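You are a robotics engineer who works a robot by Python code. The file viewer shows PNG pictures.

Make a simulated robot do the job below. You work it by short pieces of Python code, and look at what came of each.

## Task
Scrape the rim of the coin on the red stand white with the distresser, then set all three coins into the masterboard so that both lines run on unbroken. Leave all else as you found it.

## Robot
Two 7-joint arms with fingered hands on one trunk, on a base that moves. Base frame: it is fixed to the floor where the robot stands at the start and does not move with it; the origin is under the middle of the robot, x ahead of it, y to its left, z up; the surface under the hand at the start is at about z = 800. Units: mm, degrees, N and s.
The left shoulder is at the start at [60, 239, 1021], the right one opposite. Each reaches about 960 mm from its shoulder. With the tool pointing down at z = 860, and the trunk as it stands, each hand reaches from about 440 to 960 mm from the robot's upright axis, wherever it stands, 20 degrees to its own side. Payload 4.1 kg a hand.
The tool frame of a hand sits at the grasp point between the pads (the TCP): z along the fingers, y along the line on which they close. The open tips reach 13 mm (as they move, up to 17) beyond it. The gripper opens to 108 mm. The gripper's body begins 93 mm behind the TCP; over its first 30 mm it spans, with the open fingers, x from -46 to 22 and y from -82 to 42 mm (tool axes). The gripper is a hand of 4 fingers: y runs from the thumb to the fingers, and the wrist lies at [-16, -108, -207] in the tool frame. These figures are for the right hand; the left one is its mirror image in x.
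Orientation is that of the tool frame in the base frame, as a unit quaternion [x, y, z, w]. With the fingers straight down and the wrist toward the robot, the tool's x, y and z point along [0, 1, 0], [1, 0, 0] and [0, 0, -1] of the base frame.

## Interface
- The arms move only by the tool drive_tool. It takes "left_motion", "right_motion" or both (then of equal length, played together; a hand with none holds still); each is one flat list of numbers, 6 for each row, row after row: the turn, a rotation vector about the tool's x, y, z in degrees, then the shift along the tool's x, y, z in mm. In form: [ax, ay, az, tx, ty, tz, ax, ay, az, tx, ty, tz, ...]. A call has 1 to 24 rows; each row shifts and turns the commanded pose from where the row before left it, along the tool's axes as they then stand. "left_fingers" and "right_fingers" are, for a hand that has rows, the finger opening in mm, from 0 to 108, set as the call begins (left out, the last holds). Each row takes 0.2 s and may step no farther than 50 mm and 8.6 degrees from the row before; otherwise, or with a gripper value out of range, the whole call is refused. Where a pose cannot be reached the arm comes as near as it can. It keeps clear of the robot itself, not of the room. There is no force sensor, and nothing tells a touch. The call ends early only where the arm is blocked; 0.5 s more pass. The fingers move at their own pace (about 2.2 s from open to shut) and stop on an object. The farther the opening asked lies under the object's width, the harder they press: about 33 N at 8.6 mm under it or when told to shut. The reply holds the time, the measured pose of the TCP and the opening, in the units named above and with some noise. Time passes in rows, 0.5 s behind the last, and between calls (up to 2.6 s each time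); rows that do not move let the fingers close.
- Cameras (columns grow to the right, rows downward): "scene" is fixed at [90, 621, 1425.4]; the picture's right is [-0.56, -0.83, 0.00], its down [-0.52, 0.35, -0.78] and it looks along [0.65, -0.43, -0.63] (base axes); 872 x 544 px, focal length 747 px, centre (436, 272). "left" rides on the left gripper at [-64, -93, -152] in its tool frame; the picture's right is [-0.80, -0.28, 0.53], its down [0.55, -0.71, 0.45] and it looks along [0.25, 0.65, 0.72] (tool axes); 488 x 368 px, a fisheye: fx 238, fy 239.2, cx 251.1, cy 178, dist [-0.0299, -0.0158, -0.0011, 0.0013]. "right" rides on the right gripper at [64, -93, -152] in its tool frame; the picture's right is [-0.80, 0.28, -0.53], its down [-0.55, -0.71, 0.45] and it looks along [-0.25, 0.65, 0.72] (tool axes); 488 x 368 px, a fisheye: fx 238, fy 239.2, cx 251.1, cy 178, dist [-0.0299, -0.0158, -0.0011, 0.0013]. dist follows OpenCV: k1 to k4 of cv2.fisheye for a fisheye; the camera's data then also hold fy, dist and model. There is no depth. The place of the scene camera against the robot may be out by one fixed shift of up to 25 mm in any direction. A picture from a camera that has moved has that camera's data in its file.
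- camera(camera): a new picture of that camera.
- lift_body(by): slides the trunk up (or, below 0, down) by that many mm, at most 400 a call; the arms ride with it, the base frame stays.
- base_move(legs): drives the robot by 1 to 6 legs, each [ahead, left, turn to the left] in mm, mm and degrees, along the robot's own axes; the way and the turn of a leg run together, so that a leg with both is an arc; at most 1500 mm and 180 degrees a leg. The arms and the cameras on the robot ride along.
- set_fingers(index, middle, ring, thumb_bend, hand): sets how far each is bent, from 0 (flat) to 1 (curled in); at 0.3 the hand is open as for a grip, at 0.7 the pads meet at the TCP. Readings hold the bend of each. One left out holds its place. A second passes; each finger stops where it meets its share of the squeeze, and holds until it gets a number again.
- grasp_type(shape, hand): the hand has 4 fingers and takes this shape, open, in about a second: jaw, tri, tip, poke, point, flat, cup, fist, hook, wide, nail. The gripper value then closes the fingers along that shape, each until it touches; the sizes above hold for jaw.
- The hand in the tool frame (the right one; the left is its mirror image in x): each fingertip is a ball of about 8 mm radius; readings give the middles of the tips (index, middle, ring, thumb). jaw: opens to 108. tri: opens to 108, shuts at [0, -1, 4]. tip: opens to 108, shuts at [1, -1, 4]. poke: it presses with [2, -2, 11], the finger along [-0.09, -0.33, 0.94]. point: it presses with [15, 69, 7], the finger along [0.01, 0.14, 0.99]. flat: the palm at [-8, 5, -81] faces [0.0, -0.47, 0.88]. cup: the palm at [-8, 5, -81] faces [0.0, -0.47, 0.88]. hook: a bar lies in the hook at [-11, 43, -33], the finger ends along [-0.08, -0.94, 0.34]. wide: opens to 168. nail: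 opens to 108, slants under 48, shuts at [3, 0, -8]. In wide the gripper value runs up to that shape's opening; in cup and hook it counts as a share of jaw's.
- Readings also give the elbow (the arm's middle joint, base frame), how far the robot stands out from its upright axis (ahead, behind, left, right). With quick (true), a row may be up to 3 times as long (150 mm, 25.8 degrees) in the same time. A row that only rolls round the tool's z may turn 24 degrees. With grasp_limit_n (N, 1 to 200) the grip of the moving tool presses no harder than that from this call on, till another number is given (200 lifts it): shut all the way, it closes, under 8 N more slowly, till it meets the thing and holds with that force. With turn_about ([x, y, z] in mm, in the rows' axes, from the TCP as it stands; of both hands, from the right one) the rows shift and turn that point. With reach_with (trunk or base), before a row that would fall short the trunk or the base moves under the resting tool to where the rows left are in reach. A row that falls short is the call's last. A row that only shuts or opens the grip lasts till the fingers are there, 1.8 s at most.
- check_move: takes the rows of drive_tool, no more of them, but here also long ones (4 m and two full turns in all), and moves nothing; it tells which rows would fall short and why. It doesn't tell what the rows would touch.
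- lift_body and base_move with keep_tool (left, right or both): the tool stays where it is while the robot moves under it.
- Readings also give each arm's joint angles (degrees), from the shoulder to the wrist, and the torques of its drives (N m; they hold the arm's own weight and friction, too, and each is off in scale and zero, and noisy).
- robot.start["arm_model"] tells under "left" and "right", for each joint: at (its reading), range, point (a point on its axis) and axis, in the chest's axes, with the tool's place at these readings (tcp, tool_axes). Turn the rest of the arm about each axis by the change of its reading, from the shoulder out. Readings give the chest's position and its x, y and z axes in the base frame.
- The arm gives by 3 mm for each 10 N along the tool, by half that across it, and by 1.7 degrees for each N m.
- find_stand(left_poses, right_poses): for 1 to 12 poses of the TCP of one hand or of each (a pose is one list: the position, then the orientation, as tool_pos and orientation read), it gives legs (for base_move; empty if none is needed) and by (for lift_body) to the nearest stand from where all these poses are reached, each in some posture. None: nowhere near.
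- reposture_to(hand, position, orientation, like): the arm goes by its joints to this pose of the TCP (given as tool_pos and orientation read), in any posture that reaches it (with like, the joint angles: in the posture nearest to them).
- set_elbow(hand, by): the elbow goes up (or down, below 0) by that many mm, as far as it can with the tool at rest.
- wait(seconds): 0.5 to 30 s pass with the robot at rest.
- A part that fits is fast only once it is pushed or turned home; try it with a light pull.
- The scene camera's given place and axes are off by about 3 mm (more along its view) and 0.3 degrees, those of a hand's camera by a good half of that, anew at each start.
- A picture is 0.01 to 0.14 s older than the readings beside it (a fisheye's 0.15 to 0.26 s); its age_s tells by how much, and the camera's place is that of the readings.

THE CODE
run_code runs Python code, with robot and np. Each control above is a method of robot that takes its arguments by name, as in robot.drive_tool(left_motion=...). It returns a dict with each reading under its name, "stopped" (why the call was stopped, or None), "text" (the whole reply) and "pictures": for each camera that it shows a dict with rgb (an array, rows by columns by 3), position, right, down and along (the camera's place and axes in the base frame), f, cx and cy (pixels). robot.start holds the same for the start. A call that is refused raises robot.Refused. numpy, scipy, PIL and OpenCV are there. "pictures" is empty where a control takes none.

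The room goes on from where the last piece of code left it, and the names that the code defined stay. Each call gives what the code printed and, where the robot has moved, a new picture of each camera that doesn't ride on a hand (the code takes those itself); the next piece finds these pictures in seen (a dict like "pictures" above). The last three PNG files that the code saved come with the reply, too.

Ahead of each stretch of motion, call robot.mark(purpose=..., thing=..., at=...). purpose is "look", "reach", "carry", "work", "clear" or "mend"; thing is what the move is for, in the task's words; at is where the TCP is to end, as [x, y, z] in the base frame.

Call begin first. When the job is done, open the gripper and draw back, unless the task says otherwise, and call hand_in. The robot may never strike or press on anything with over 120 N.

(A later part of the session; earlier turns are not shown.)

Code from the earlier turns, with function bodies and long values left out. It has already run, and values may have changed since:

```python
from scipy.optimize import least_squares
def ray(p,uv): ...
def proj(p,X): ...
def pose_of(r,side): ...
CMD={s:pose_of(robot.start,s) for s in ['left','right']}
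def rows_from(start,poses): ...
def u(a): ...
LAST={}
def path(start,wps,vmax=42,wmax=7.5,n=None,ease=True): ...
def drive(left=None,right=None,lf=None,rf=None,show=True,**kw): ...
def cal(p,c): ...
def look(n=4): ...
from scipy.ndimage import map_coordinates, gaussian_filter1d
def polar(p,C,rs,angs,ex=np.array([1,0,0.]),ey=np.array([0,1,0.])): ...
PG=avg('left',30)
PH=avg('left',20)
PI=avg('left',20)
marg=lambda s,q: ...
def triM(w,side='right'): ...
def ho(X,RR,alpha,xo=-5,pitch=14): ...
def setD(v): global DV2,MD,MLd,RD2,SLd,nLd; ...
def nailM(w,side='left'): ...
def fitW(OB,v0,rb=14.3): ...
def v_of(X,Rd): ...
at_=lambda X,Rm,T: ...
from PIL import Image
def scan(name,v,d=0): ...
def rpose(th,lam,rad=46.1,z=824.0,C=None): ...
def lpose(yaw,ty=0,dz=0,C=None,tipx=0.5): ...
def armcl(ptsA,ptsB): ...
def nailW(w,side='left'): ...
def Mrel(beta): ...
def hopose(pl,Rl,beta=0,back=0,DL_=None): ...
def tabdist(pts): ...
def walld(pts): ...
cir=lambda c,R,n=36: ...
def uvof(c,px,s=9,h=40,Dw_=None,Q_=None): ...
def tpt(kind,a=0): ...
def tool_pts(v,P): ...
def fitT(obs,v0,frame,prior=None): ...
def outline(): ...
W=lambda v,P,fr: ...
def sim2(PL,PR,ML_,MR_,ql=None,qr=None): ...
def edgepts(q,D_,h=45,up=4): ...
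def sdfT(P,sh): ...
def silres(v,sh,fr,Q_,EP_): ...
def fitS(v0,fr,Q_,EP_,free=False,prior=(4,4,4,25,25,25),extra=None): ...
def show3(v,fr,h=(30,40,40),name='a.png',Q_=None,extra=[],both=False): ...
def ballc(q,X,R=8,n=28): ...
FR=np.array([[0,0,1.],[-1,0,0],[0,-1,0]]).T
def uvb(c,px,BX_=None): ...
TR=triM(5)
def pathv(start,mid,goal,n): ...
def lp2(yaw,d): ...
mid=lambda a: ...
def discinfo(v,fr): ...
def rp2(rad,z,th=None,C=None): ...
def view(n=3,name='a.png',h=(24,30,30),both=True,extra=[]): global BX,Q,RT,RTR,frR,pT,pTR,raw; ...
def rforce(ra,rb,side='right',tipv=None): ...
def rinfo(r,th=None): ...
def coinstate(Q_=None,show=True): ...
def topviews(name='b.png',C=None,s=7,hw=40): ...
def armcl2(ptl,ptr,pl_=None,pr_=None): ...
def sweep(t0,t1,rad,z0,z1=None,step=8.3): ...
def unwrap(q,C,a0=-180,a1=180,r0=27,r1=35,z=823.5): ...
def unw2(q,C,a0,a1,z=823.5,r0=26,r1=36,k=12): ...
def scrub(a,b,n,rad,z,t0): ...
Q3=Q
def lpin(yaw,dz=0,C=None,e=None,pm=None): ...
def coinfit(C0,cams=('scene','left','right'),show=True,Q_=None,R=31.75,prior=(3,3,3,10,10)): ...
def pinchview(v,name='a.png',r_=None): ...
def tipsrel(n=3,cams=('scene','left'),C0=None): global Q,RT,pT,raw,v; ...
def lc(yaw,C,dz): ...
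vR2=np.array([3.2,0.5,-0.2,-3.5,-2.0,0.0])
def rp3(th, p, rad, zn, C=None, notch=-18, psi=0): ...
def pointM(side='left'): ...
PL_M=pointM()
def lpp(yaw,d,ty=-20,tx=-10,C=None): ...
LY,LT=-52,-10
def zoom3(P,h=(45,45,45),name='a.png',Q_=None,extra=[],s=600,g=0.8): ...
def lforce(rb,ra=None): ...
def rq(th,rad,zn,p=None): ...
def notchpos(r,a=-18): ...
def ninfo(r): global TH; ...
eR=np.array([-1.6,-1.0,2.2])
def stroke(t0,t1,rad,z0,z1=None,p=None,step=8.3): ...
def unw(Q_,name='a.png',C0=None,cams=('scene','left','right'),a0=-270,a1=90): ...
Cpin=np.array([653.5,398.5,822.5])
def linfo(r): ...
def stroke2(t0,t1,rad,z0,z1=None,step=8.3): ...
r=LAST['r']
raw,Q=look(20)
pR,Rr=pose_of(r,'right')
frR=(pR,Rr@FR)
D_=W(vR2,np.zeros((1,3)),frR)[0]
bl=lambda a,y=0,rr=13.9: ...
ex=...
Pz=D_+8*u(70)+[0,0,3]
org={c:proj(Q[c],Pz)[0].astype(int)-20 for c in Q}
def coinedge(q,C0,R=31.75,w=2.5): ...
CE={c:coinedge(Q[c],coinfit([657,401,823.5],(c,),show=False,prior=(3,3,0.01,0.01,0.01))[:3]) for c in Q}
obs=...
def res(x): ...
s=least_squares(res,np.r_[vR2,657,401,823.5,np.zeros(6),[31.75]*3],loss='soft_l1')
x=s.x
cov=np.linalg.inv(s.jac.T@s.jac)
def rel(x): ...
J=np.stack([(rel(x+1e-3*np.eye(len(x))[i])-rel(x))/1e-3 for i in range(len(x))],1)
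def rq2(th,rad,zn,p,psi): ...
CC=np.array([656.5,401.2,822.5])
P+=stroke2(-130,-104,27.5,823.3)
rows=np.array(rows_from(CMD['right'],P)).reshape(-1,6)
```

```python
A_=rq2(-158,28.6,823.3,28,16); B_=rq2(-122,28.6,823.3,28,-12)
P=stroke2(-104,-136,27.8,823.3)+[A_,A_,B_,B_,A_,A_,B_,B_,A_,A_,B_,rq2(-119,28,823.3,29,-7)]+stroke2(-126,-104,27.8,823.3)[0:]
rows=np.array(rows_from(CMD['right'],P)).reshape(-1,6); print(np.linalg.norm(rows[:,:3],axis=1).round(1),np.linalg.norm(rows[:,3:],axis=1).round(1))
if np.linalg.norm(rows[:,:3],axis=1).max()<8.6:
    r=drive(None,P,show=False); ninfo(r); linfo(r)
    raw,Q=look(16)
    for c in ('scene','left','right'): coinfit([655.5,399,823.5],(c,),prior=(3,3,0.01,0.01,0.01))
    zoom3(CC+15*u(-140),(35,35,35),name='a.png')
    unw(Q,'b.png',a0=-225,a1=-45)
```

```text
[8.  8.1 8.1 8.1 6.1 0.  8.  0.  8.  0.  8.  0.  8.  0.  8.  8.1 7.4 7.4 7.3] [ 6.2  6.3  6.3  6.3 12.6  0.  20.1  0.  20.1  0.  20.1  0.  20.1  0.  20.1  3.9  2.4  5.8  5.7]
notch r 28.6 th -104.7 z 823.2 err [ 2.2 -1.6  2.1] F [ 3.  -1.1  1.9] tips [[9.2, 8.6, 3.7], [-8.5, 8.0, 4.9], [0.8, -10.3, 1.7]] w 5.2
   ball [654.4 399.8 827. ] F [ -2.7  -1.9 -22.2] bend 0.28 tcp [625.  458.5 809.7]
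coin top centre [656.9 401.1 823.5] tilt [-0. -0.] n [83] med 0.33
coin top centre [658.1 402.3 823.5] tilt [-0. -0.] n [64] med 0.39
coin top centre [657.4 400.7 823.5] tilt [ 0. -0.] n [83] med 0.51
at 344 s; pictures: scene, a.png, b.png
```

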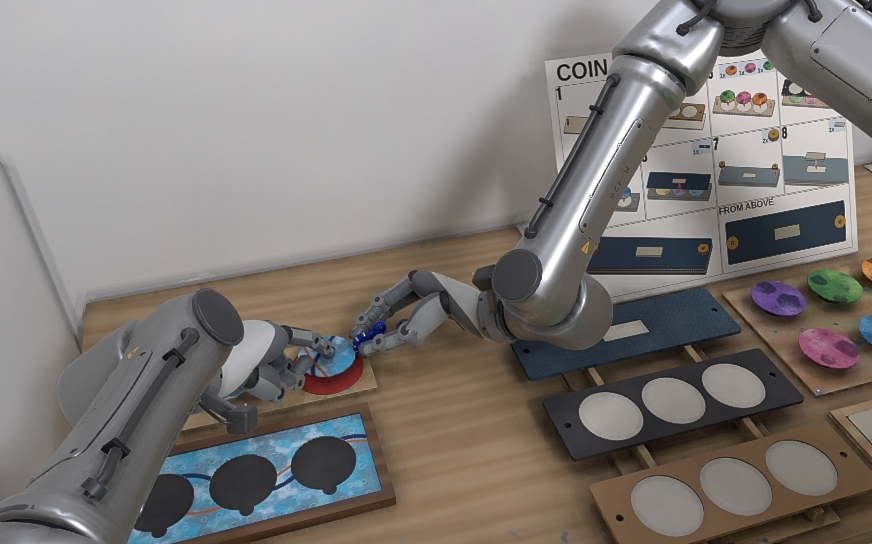

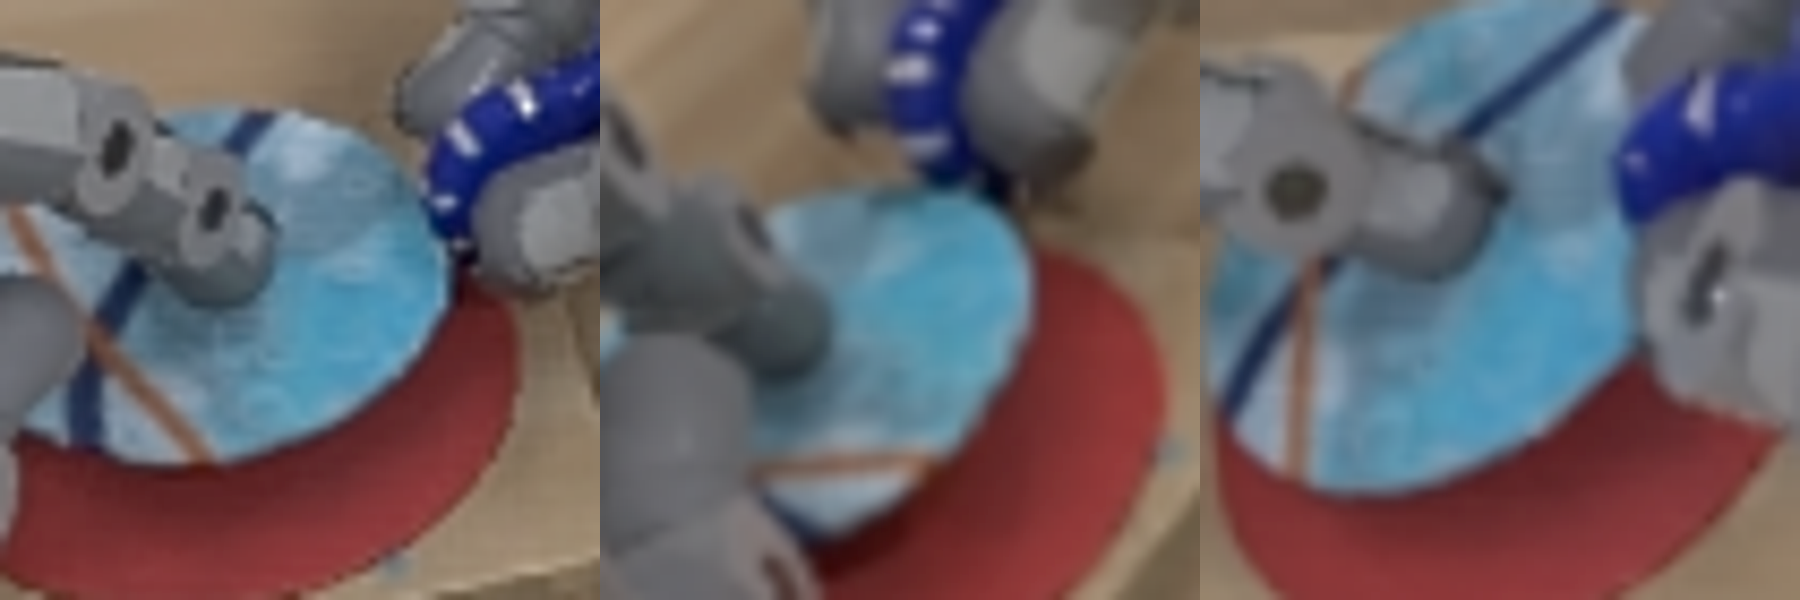

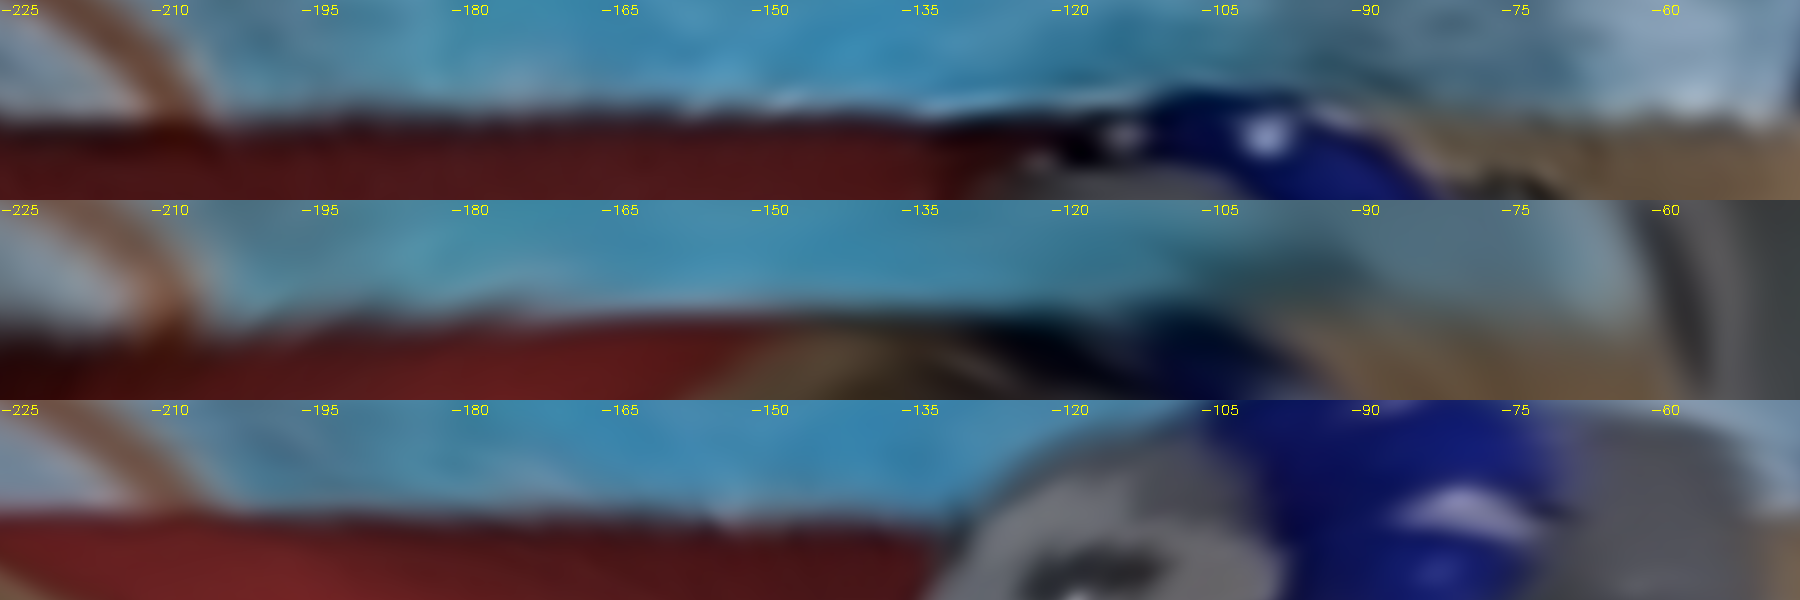

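```python
found=[]
def scan(o,name,depth=0):
    if isinstance(o,dict):
        if 'rgb' in o and 'position' in o: found.append((name,o)); return
        if depth<3:
            for k,v in o.items(): scan(v,name+'.'+str(k),depth+1)
    elif isinstance(o,(list,tuple)) and depth<2 and len(o)<30:
        for i,v in enumerate(o): scan(v,name+'[%d]'%i,depth+1)
for k,v in list(globals().items()):
    if not k.startswith('_') and k!='found': scan(v,k)
scan(robot.start,'start')
seenid=set()
for n,o in found:
    if id(o['rgb']) in seenid: continue
    seenid.add(id(o['rgb']))
    if o['rgb'].shape[1]==488:
        try:
            uv=proj(o,np.array([688,507.3,823.5]))[0]; print(n,np.round(o['position']),round(np.linalg.norm(np.array(o['position'])-[688,507,823])),uv.round())
        except Exception as e: print(n,e)
```

```text
P0.left [ 292.  490. 1097.] 482 [261. 104.]
P0.right [ 460.  170. 1091.] 487 [58. 51.]
qR0 [476. 338. 951.] 300 [196. 111.]
pn [ 541.  436. 1017.] 254 [ 72. 338.]
VIEWS.L1[1] [ 541.  436. 1017.] 254 [ 72. 338.]
VIEWS.L2[1] [543. 435. 976.] 222 [ 45. 333.]
VIEWS.L3[1] [ 406.  550. 1004.] 338 [285. 174.]
VIEWS.R1[1] [ 450.  396. 1092.] 376 [175. 117.]
VIEWS.R2[1] [ 552.  355. 1009.] 276 [243. 148.]
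Q.left [515. 534. 947.] 214 [168. 249.]
Q.right [531. 291. 965.] 303 [139. 226.]
qL [540. 460. 979.] 220 [255. 463.]
qR [ 378.  228. 1115.] 510 [118. 110.]
PG [582. 600. 852.] 144 [312. 274.]
PH [481. 523. 850.] 209 [298. 295.]
PI [629. 609. 848.] 120 [310. 263.]
PJ [483. 523. 840.] 207 [298. 296.]
OB[0][0] [ 555.  489. 1015.] 235 [247. 256.]
OB[2][0] [476. 339. 950.] 299 [195. 110.]
rr_.pictures.left [ 466.  406. 1002.] 303 [ 99. 226.]
ext[4][0] [547. 444. 999.] 234 [211. 330.]
ext[6][0] [536. 352. 993.] 276 [ 98. 185.]
Q0s.left [547. 440. 991.] 229 [206. 335.]
Q0s.right [542. 362. 988.] 264 [102. 186.]
Q2.left [629. 512. 990.] 177 [323. 351.]
Q2.right [570. 322. 987.] 274 [129. 160.]
Q3.left [629. 512. 989.] 177 [323. 351.]
Q3.right [575. 319. 987.] 274 [132. 159.]
Qc.left [ 462.  409. 1006.] 307 [102. 227.]
Qc.right [ 473.  325. 1160.] 439 [128. 187.]
start.pictures.right [ 460.  170. 1091.] 487 [58. 51.]
start.pictures.left [ 292.  490. 1097.] 482 [261. 104.]
at 344 s; pictures: none, as the robot has not moved
```

```python
ims=[]
for o in (PG,PI,PH,Q3['left']):
    ims.append(np.array(Image.fromarray(np.asarray(o['rgb']).astype(np.uint8)).resize((900,679),Image.LANCZOS)))
Image.fromarray(np.vstack([np.hstack(ims[:2]),np.hstack(ims[2:])])).save('a.png')
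o=PI; b=Image.fromarray(np.asarray(o['rgb']).astype(np.uint8)).crop((230,190,420,330)).resize((1710,1260),Image.BICUBIC); b.save('b.png')
```

```text
at 344 s; pictures: a.png, b.png
```

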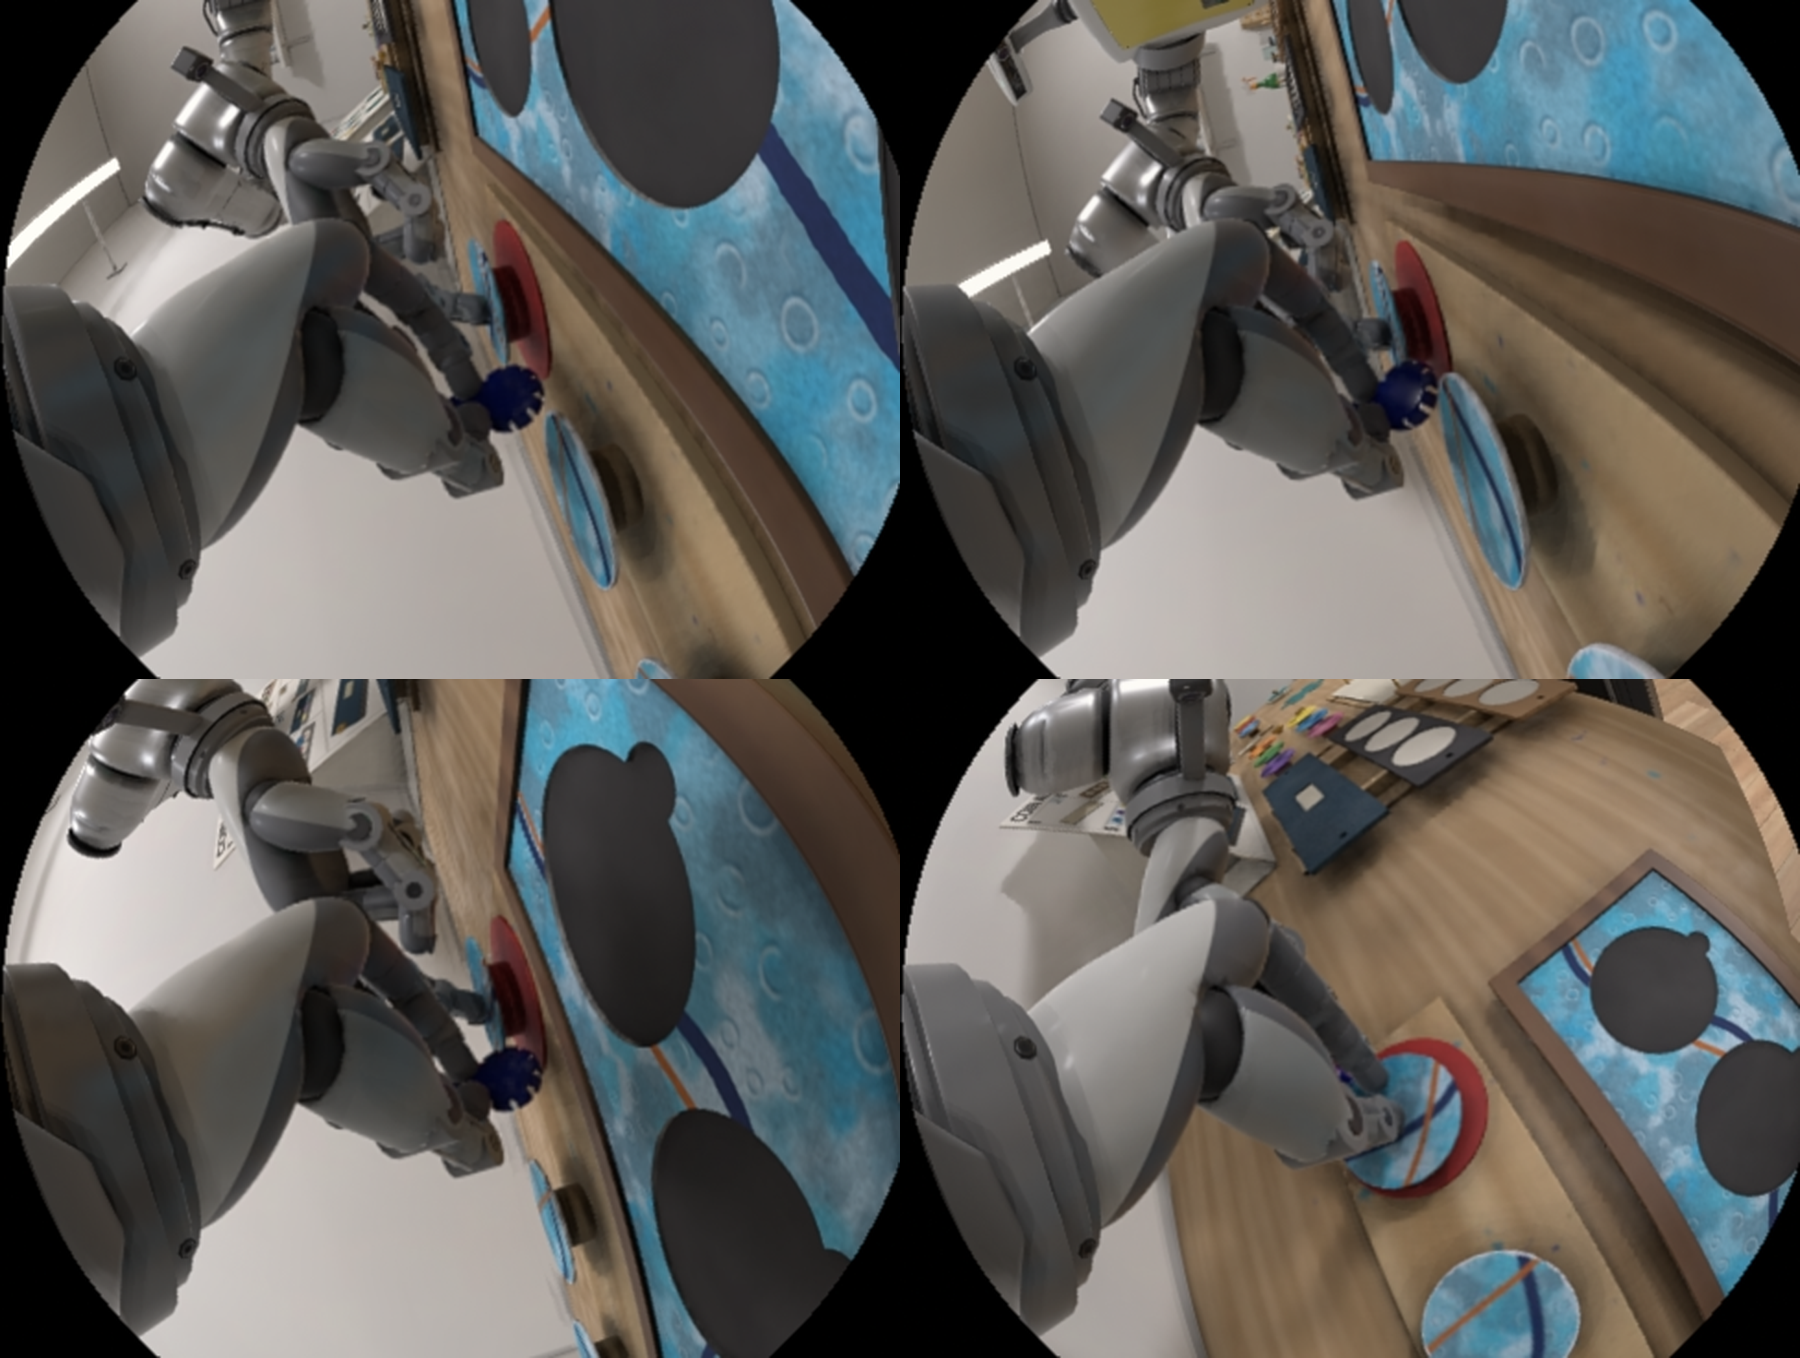

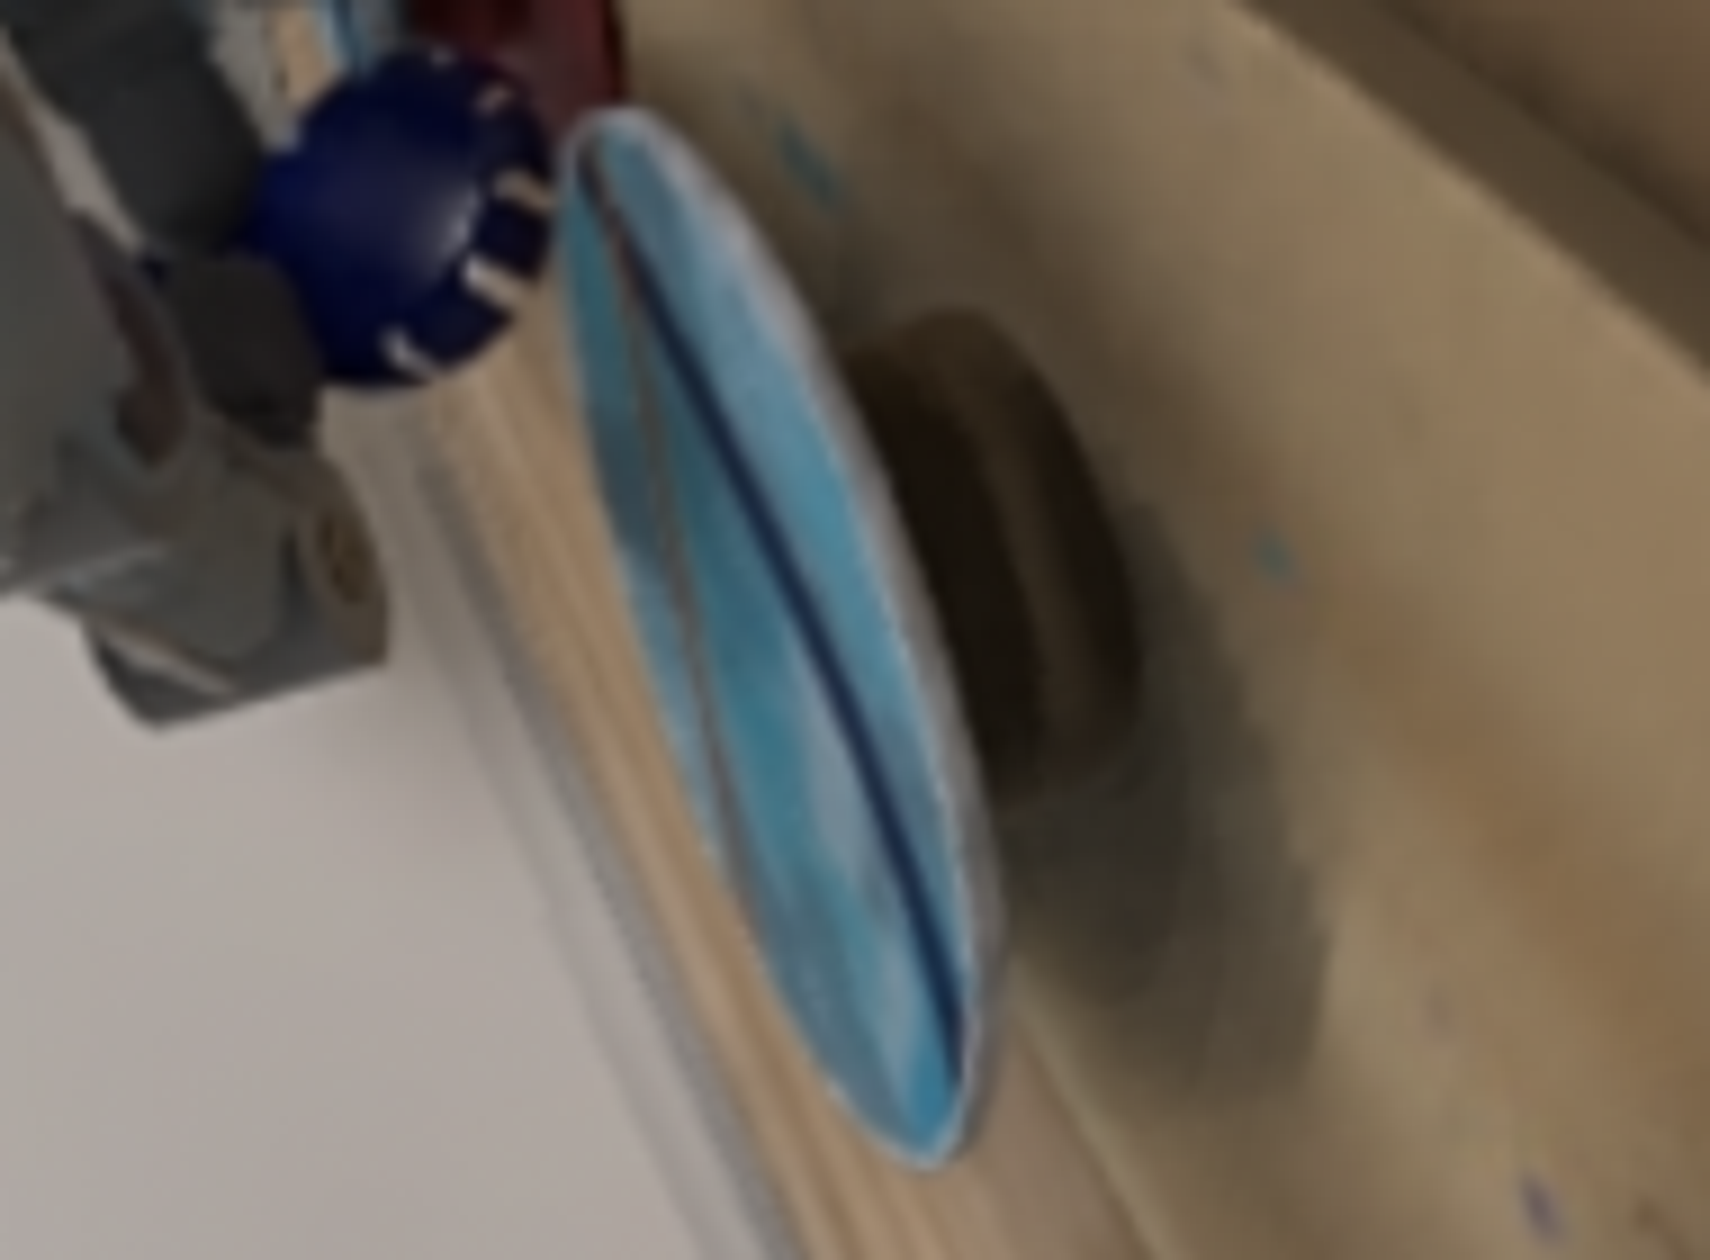

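```python
S0=cal(robot.start['pictures']['scene'],'scene')
cands=[(n,o) for n,o in found if o['rgb'].shape[1]==872]
print([n for n,o in cands])
def prof(q,C0,a0,a1):
    v=coinfit(np.r_[C0[:2],823.5],('scene',),show=False,Q_={'scene':q},prior=(3,3,0.01,0.01,0.01))
    rs=np.arange(27,37,0.75); im=polar(q,v[:3],rs,np.arange(a0,a1,1.))
    return v[:2].round(1),im.mean(0)
np.set_printoptions(linewidth=200,precision=0,suppress=True)
for nm,q,C in (('start red',S0,(655.4,402.3)),('now red',Q['scene'],(657,401)),('start M',S0,(688,507.3)),('start L',S0,(714.4,593))):
    for a0,a1 in ((-160,-135),(-200,-165),(-90,-50)):
        c,p=prof(q,np.array(C),a0,a1); print(nm,a0,a1,c,'R',p[:,0],'B',p[:,2])
np.set_printoptions(precision=1)
uv=proj(S0,np.array([670,450,823.]))[0].astype(int)
a=Image.fromarray(np.asarray(S0['rgb'])).crop((uv[0]-100,uv[1]-50,uv[0]+110,uv[1]+50)).resize((1680,800),Image.BICUBIC)
b=Image.fromarray(np.asarray(Q['scene']['rgb'])).crop((uv[0]-100,uv[1]-50,uv[0]+110,uv[1]+50)).resize((1680,800),Image.BICUBIC)
Image.fromarray(np.vstack([a,b])).save('a.png')
```

```text
['seen.scene', 'P0.scene', 'S', 'sc', 'Sc', 'S1', 'VIEWS.S[1]', 'FE.redcoin.pic', 'FE.redx.pic', 'FE.coinM.pic', 'FE.coinL.pic', 'FE.dist.pic', 'FE.nose.pic', 'FE.screw.pic', 'FE.spot2.pic', 'FE.spot3.pic', 'FE.bluehole.pic', 'FE.label.pic', 'FE.blackhole.pic', 'FE.blackdisc.pic', 'FE.brownhole.pic', 'FE.spot.pic', 'FE.spot4.pic', 'FE.bR.pic', 'FE.bcorner.pic', 'FE.bnear.pic', 'FE.bLM.pic', 'FE.b1.pic', 'FE.b2.pic', 'FE.b3.pic', 'FE.b4.pic', 'FE.b5.pic', 'FE.b6.pic', 'FE.b7.pic', 'FE.screwL.pic', 's0', 's1', 'pic', 'CAL.cams.S', 'Q.scene', 'raw.scene', 'SB', 'S2', 'S0c', 'SBc', 'S2c', 'Sx', 'qS', 'OB[1][0]', 'OB2[1][0]', 'ext[0][0]', 'ext[1][0]', 'ext[2][0]', 'ext[3][0]', 'Q0s.scene', 'Q2.scene',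 'Q3.scene', 'sets[0][1].scene', 'sets[1][1].scene', 'sets[2][1].scene', 'Qx.scene', 'Qc.scene', 'start.pictures.scene']
start red -160 -135 [656. 402.] R [ 73.  77.  81.  89. 100. 107. 100.  83.  79.  90. 102. 108. 111. 113.] B [189. 189. 189. 188. 186. 171. 134.  84.  48.  37.  37.  37.  37.  38.]
start red -200 -165 [656. 402.] R [115. 117. 121. 124. 128. 129. 119.  97.  72.  60.  63.  71.  77.  80.] B [155. 158. 161. 164. 165. 161. 141. 104.  63.  36.  26.  26.  27.  28.]
start red -90 -50 [656. 402.] R [ 90.  89.  88.  89.  95. 107. 122. 133. 138. 142. 145. 145. 145. 144.] B [169. 170. 169. 166. 162. 155. 145. 130. 115. 105. 101.  99.  98.  97.]
now red -160 -135 [657. 401.] R [60. 60. 64. 71. 82. 88. 79. 59. 52. 60. 69. 73. 75. 76.] B [173. 173. 173. 173. 170. 156. 119.  69.  36.  26.  25.  25.  24.  25.]
now red -200 -165 [657. 401.] R [73. 76. 79. 84. 90. 89. 79. 63. 54. 56. 64. 71. 75. 76.] B [159. 160. 159. 158. 154. 139. 109.  72.  42.  27.  24.  25.  26.  26.]
now red -90 -50 [657. 401.] R [ 95.  93.  91.  89.  94. 100. 100.  94.  87.  83.  84.  85.  79.  70.] B [146. 144. 142. 140. 139. 135. 122. 101.  81.  70.  68.  71.  70.  65.]
start M -160 -135 [688. 507.] R [ 86.  78.  74.  94. 141. 179. 169. 123.  88.  87.  98. 103. 103. 103.] B [136. 128. 122. 136. 175. 201. 181. 122.  76.  67.  72.  75.  76.  78.]
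start M -200 -165 [688. 507.] R [102. 104. 110. 128. 153. 163. 140.  99.  70.  64.  69.  72.  72.  73.] B [165. 164. 164. 174. 189. 187. 152. 100.  61.  49.  50.  50.  49.  48.]
start M -90 -50 [688. 507.] R [116. 115. 114. 114. 128. 152. 148. 131. 132. 138. 141. 142. 142. 142.] B [184. 184. 181. 175. 177. 181. 155. 116. 101.  98.  97.  96.  96.  97.]
start L -160 -135 [714. 593.] R [124. 125. 128. 137. 155. 170. 159. 117.  81.  75.  82.  87.  89.  90.] B [172. 172. 172. 176. 186. 193. 172. 118.  72.  57.  59.  61.  61.  61.]
start L -200 -165 [714. 593.] R [121. 122. 123. 132. 149. 158. 144. 106.  68.  50.  51.  56.  59.  60.] B [181. 179. 176. 178. 186. 185. 159. 111.  64.  39.  35.  38.  39.  39.]
start L -90 -50 [714. 593.] R [ 60.  63.  64.  71. 101. 148. 153. 126. 123. 130. 133. 134. 134. 135.] B [152. 150. 145. 139. 151. 175. 156. 108.  90.  89.  90.  90.  90.  91.]
at 344 s; pictures: a.png
```

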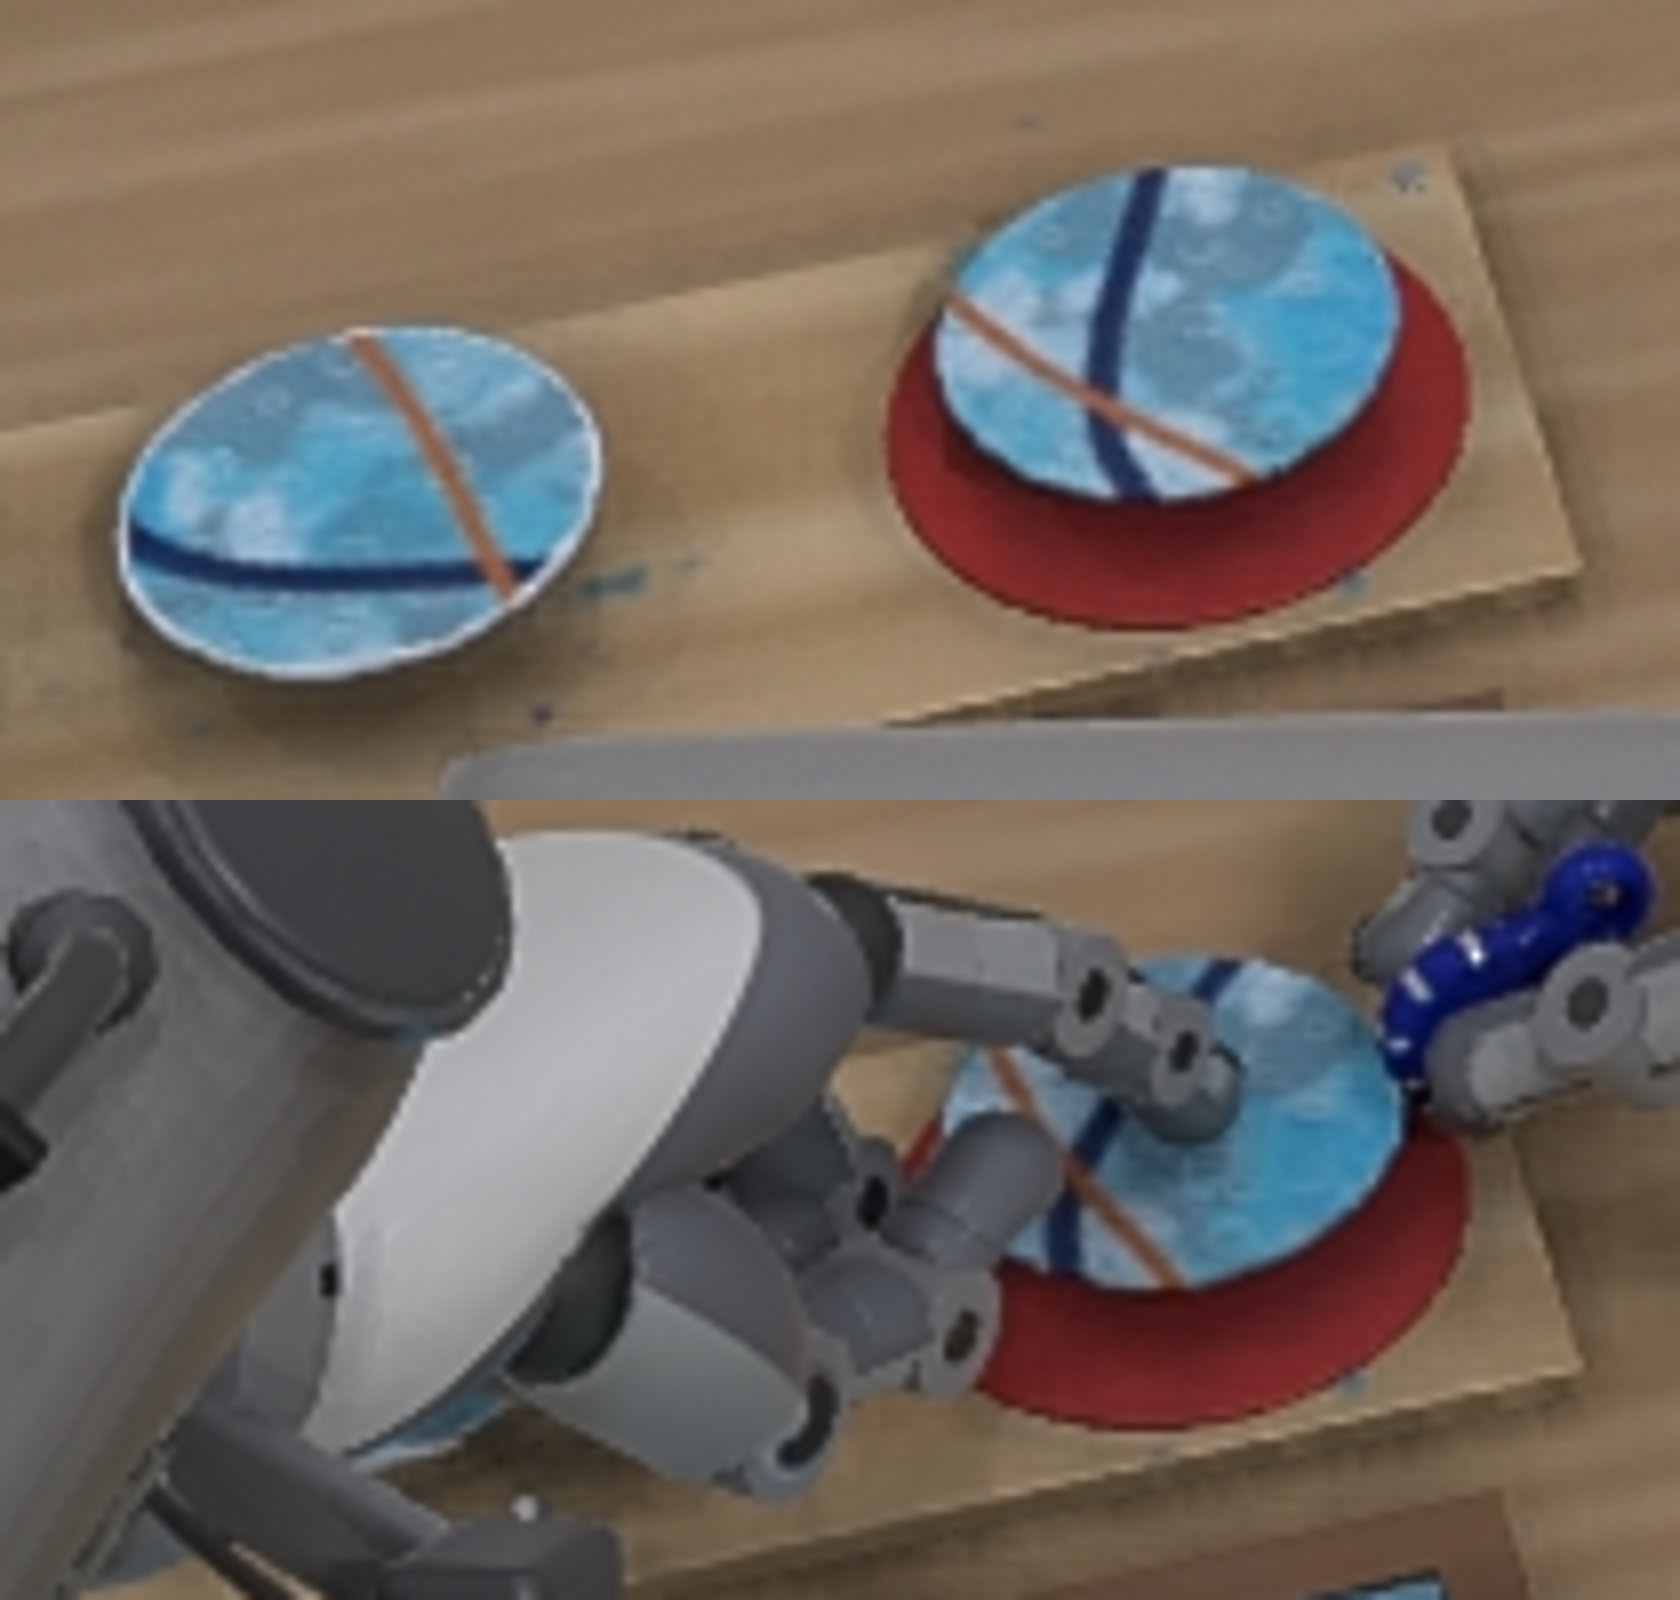

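```python
Cpin2=Cpin+3*u(-140)
P=[lpp(LY,d,LT,C=Cpin+(Cpin2-Cpin)*k) for d,k in ((26,0.3),(32,0.7),(38,1))]
R_=stroke2(-104,-125,27.0,823.3)
r=drive(P,R_,show=False); ninfo(r); linfo(r); print(r['left_joint torques'], r['stopped'])
r=drive(None,[rq(-130,24.5,823.3),rq(-137,22.5,823.3),rq(-145,21.5,823.3),rq(-153,21.5,823.3)],show=False); ninfo(r); linfo(r)
raw,Q=look(8)
for c in ('scene',): coinfit([655.5,399,823.5],(c,),prior=(3,3,0.01,0.01,0.01))
zoom3(CC+25*u(-140),(35,35,35),name='a.png')
```

```text
notch r 27.9 th -128.6 z 825.2 err [ 2.7 -2.3  4.2] F [ 1.7 -0.6 -0.6] tips [[9.2, 8.6, 3.7], [-8.5, 8.0, 4.9], [0.8, -10.3, 1.7]] w 5.2
   ball [656.3 397.7 827.9] F [  1.2 -10.1 -36.8] bend 0.24 tcp [622.7 460.5 801.3]
[3.14, -4.37, -4.38, 3.59, -1.72, -4.24, -0.6] None
notch r 26.3 th -156.0 z 824.1 err [ 6.7 -0.8  2.9] F [ 8.  -1.3 -3.1] tips [[9.2, 8.6, 3.7], [-10.0, 8.0, 3.1], [0.8, -10.3, 1.7]] w 5.7
   ball [657.5 398.1 827.3] F [  0.   -8.8 -40.3] bend 0.25 tcp [624.1 459.5 802.1]
coin top centre [657.8 400.5 823.5] tilt [-0. -0.] n [67] med 0.48
at 346 s; pictures: scene, a.png
```

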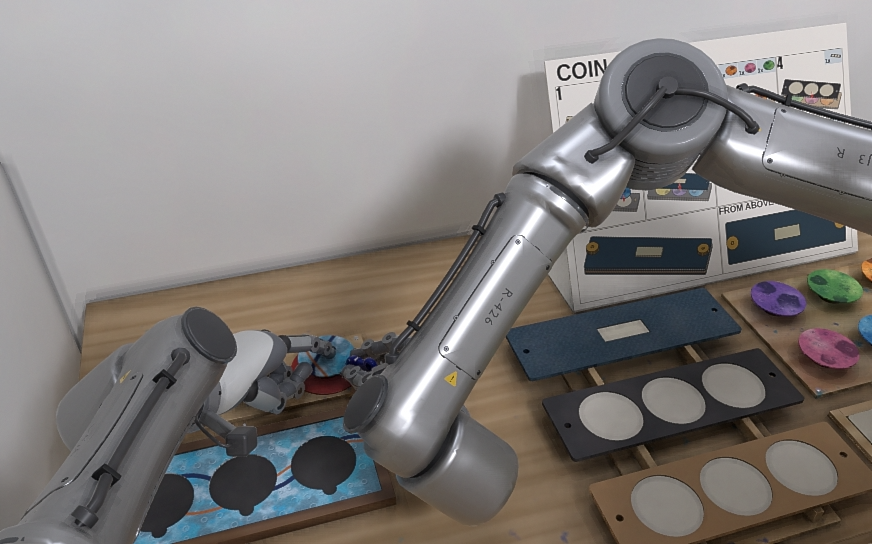

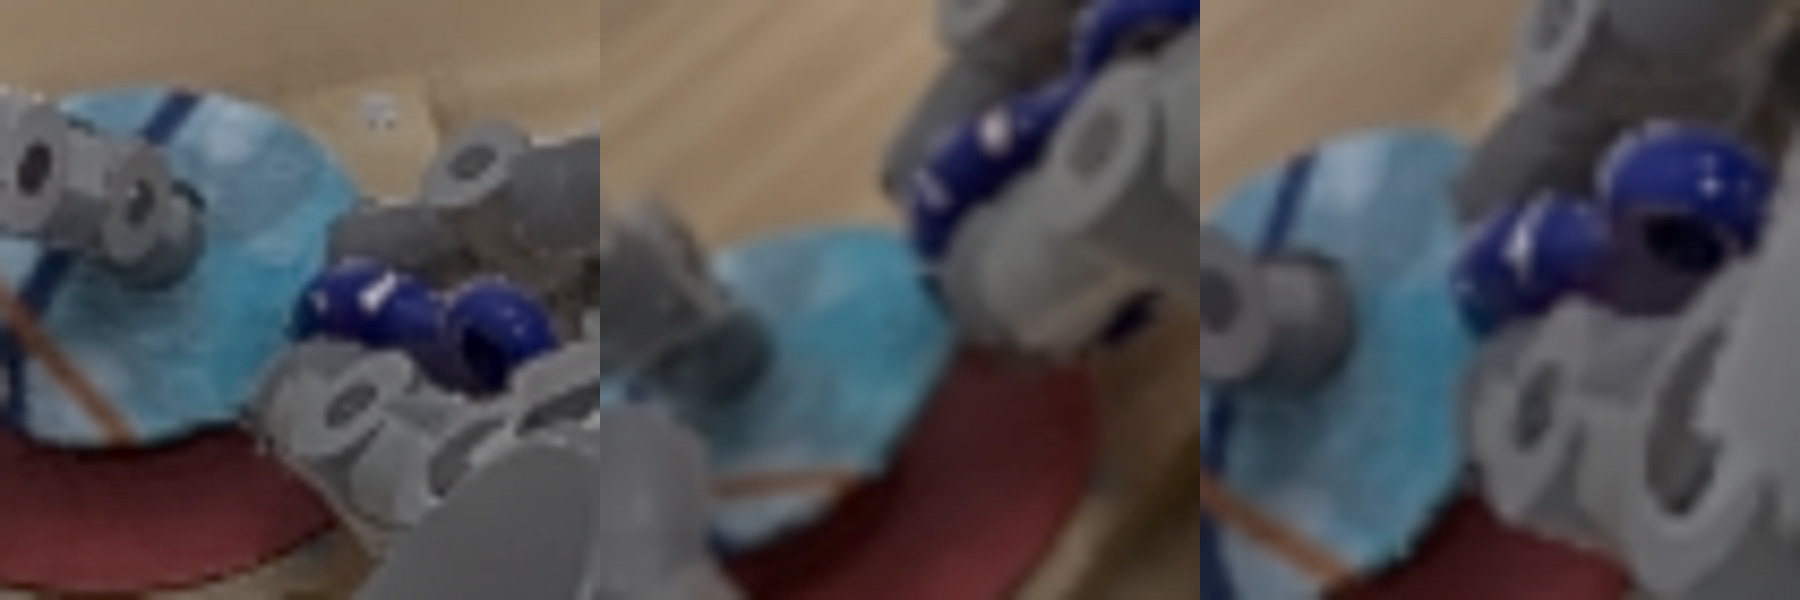

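```python
robot.mark(purpose='mend',thing='distresser',at=[float(x) for x in rq(-118,44,829,30)[0]])
P=[rq(-153,27,823.8),rq(-151,34,825)]+path(rq(-151,34,825),[rq(-118,44,829,30)],n=5,ease=False)
r=drive([lpp(LY,d,LT,C=Cpin+(Cpin2-Cpin)*k) for d,k in ((38,1),(32,0.7),(26,0.3),(20,0),(14,0))],P,show=False); ninfo(r); linfo(r)
raw,Q=look(16)
for c in ('scene','left','right'): coinfit([655.5,399,823.5],(c,),prior=(3,3,0.01,0.01,0.01))
zoom3(CC+35*u(-125),(45,45,45),name='a.png')
unw(Q,'b.png',a0=-225,a1=-45)
```

```text
notch r 43.7 th -118.7 z 828.3 err [ 1.3 -1.5  1.5] F [-1.2 -1.   1.5] tips [[9.2, 8.6, 3.7], [-8.6, 9.9, 4.2], [0.8, -10.3, 1.7]] w 5.2
   ball [649.4 402.3 825.9] F [ -1.1   0.8 -18.3] bend 0.31 tcp [622.9 458.2 813.1]
coin top centre [652.2 404.6 823.5] tilt [-0. -0.] n [81] med 0.28
coin top centre [653.4 404.8 823.5] tilt [-0. -0.] n [54] med 0.35
coin top centre [653.8 405.4 823.5] tilt [ 0. -0.] n [96] med 0.3
at 349 s; pictures: scene, a.png, b.png
```

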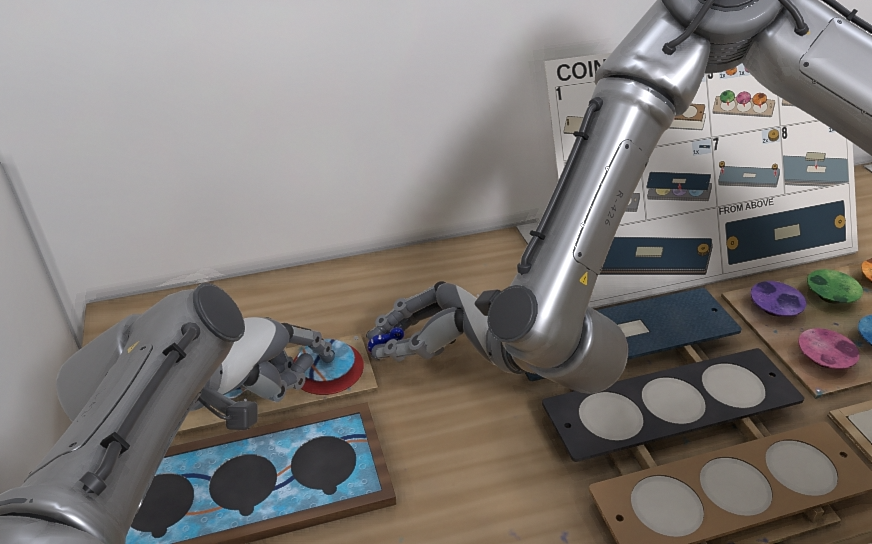

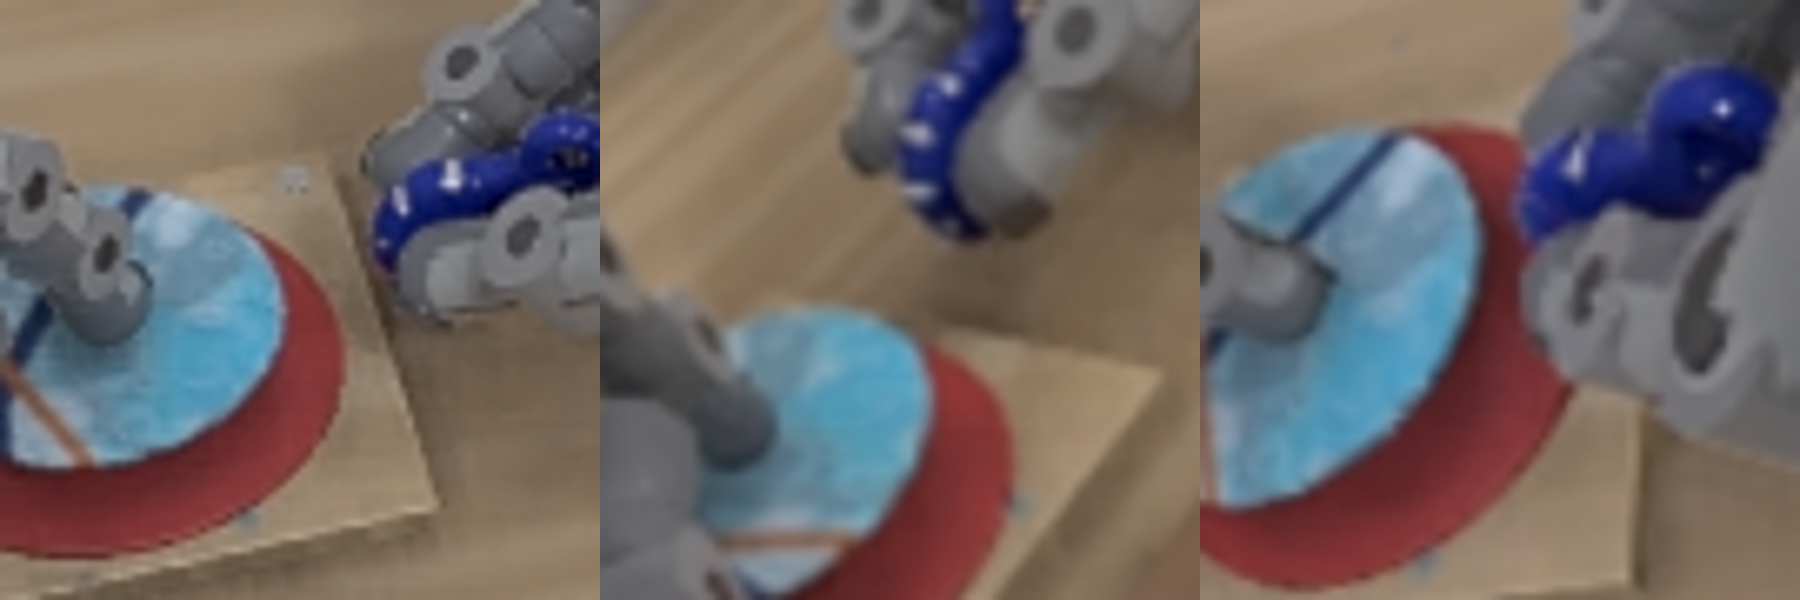

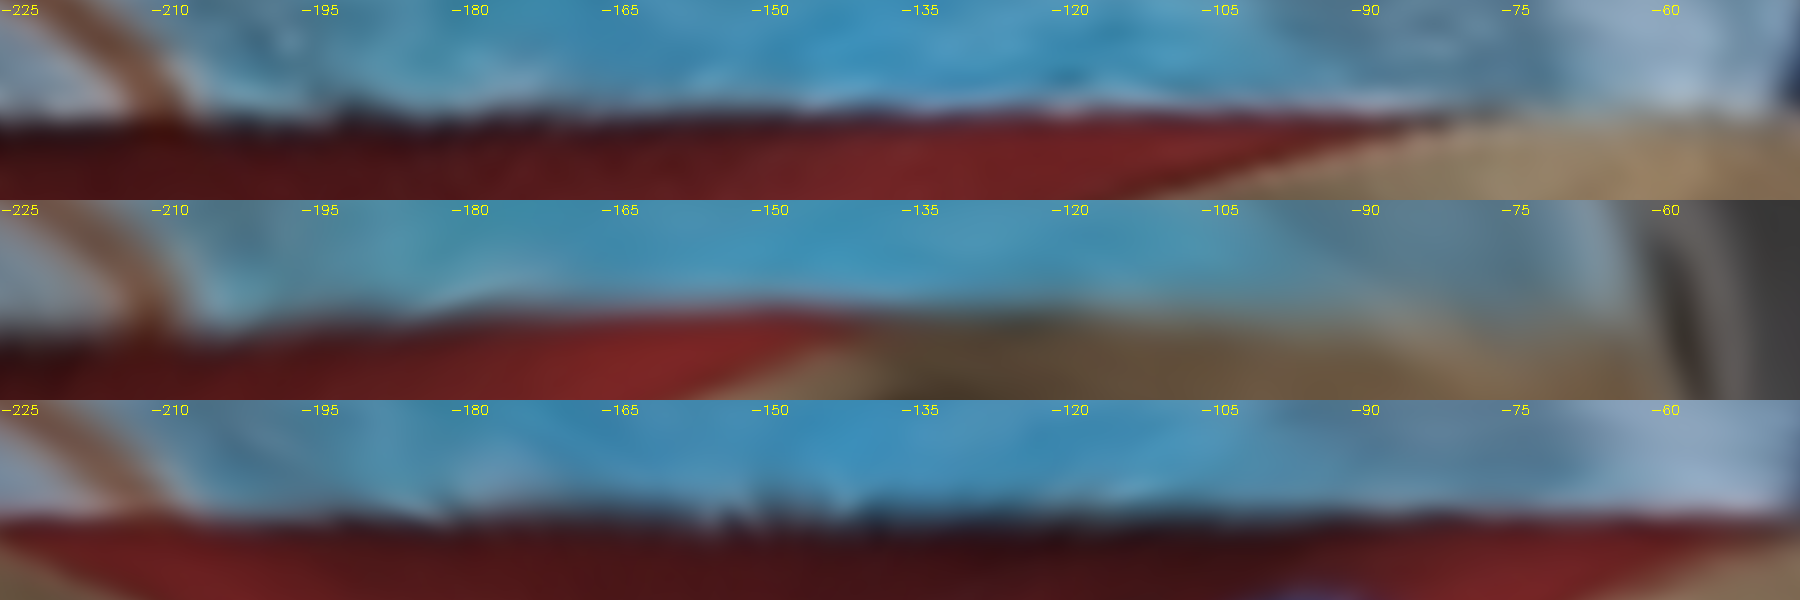

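```python
st=robot.start['pictures']
Image.fromarray(np.asarray(st['scene']['rgb'])).resize((1744,1088),Image.LANCZOS).save('a.png')
Image.fromarray(np.hstack([np.asarray(st['left']['rgb']),np.asarray(st['right']['rgb'])])).resize((1850,698),Image.LANCZOS).save('b.png')
ims=[]
for n,o in found:
    if n in ('VIEWS.L1[1]','VIEWS.L2[1]','VIEWS.R2[1]','start.pictures.scene'):
        oo=o if n!='start.pictures.scene' else S0
        uv=proj(oo,np.array([556,333,806.]))[0].astype(int); ims.append(np.array(Image.fromarray(np.asarray(o['rgb']).astype(np.uint8)).crop((uv[0]-40,uv[1]-40,uv[0]+40,uv[1]+40)).resize((450,450),Image.BICUBIC)))
Image.fromarray(np.hstack(ims)).save('c.png')
```

```text
at 349 s; pictures: a.png, b.png, c.png
```

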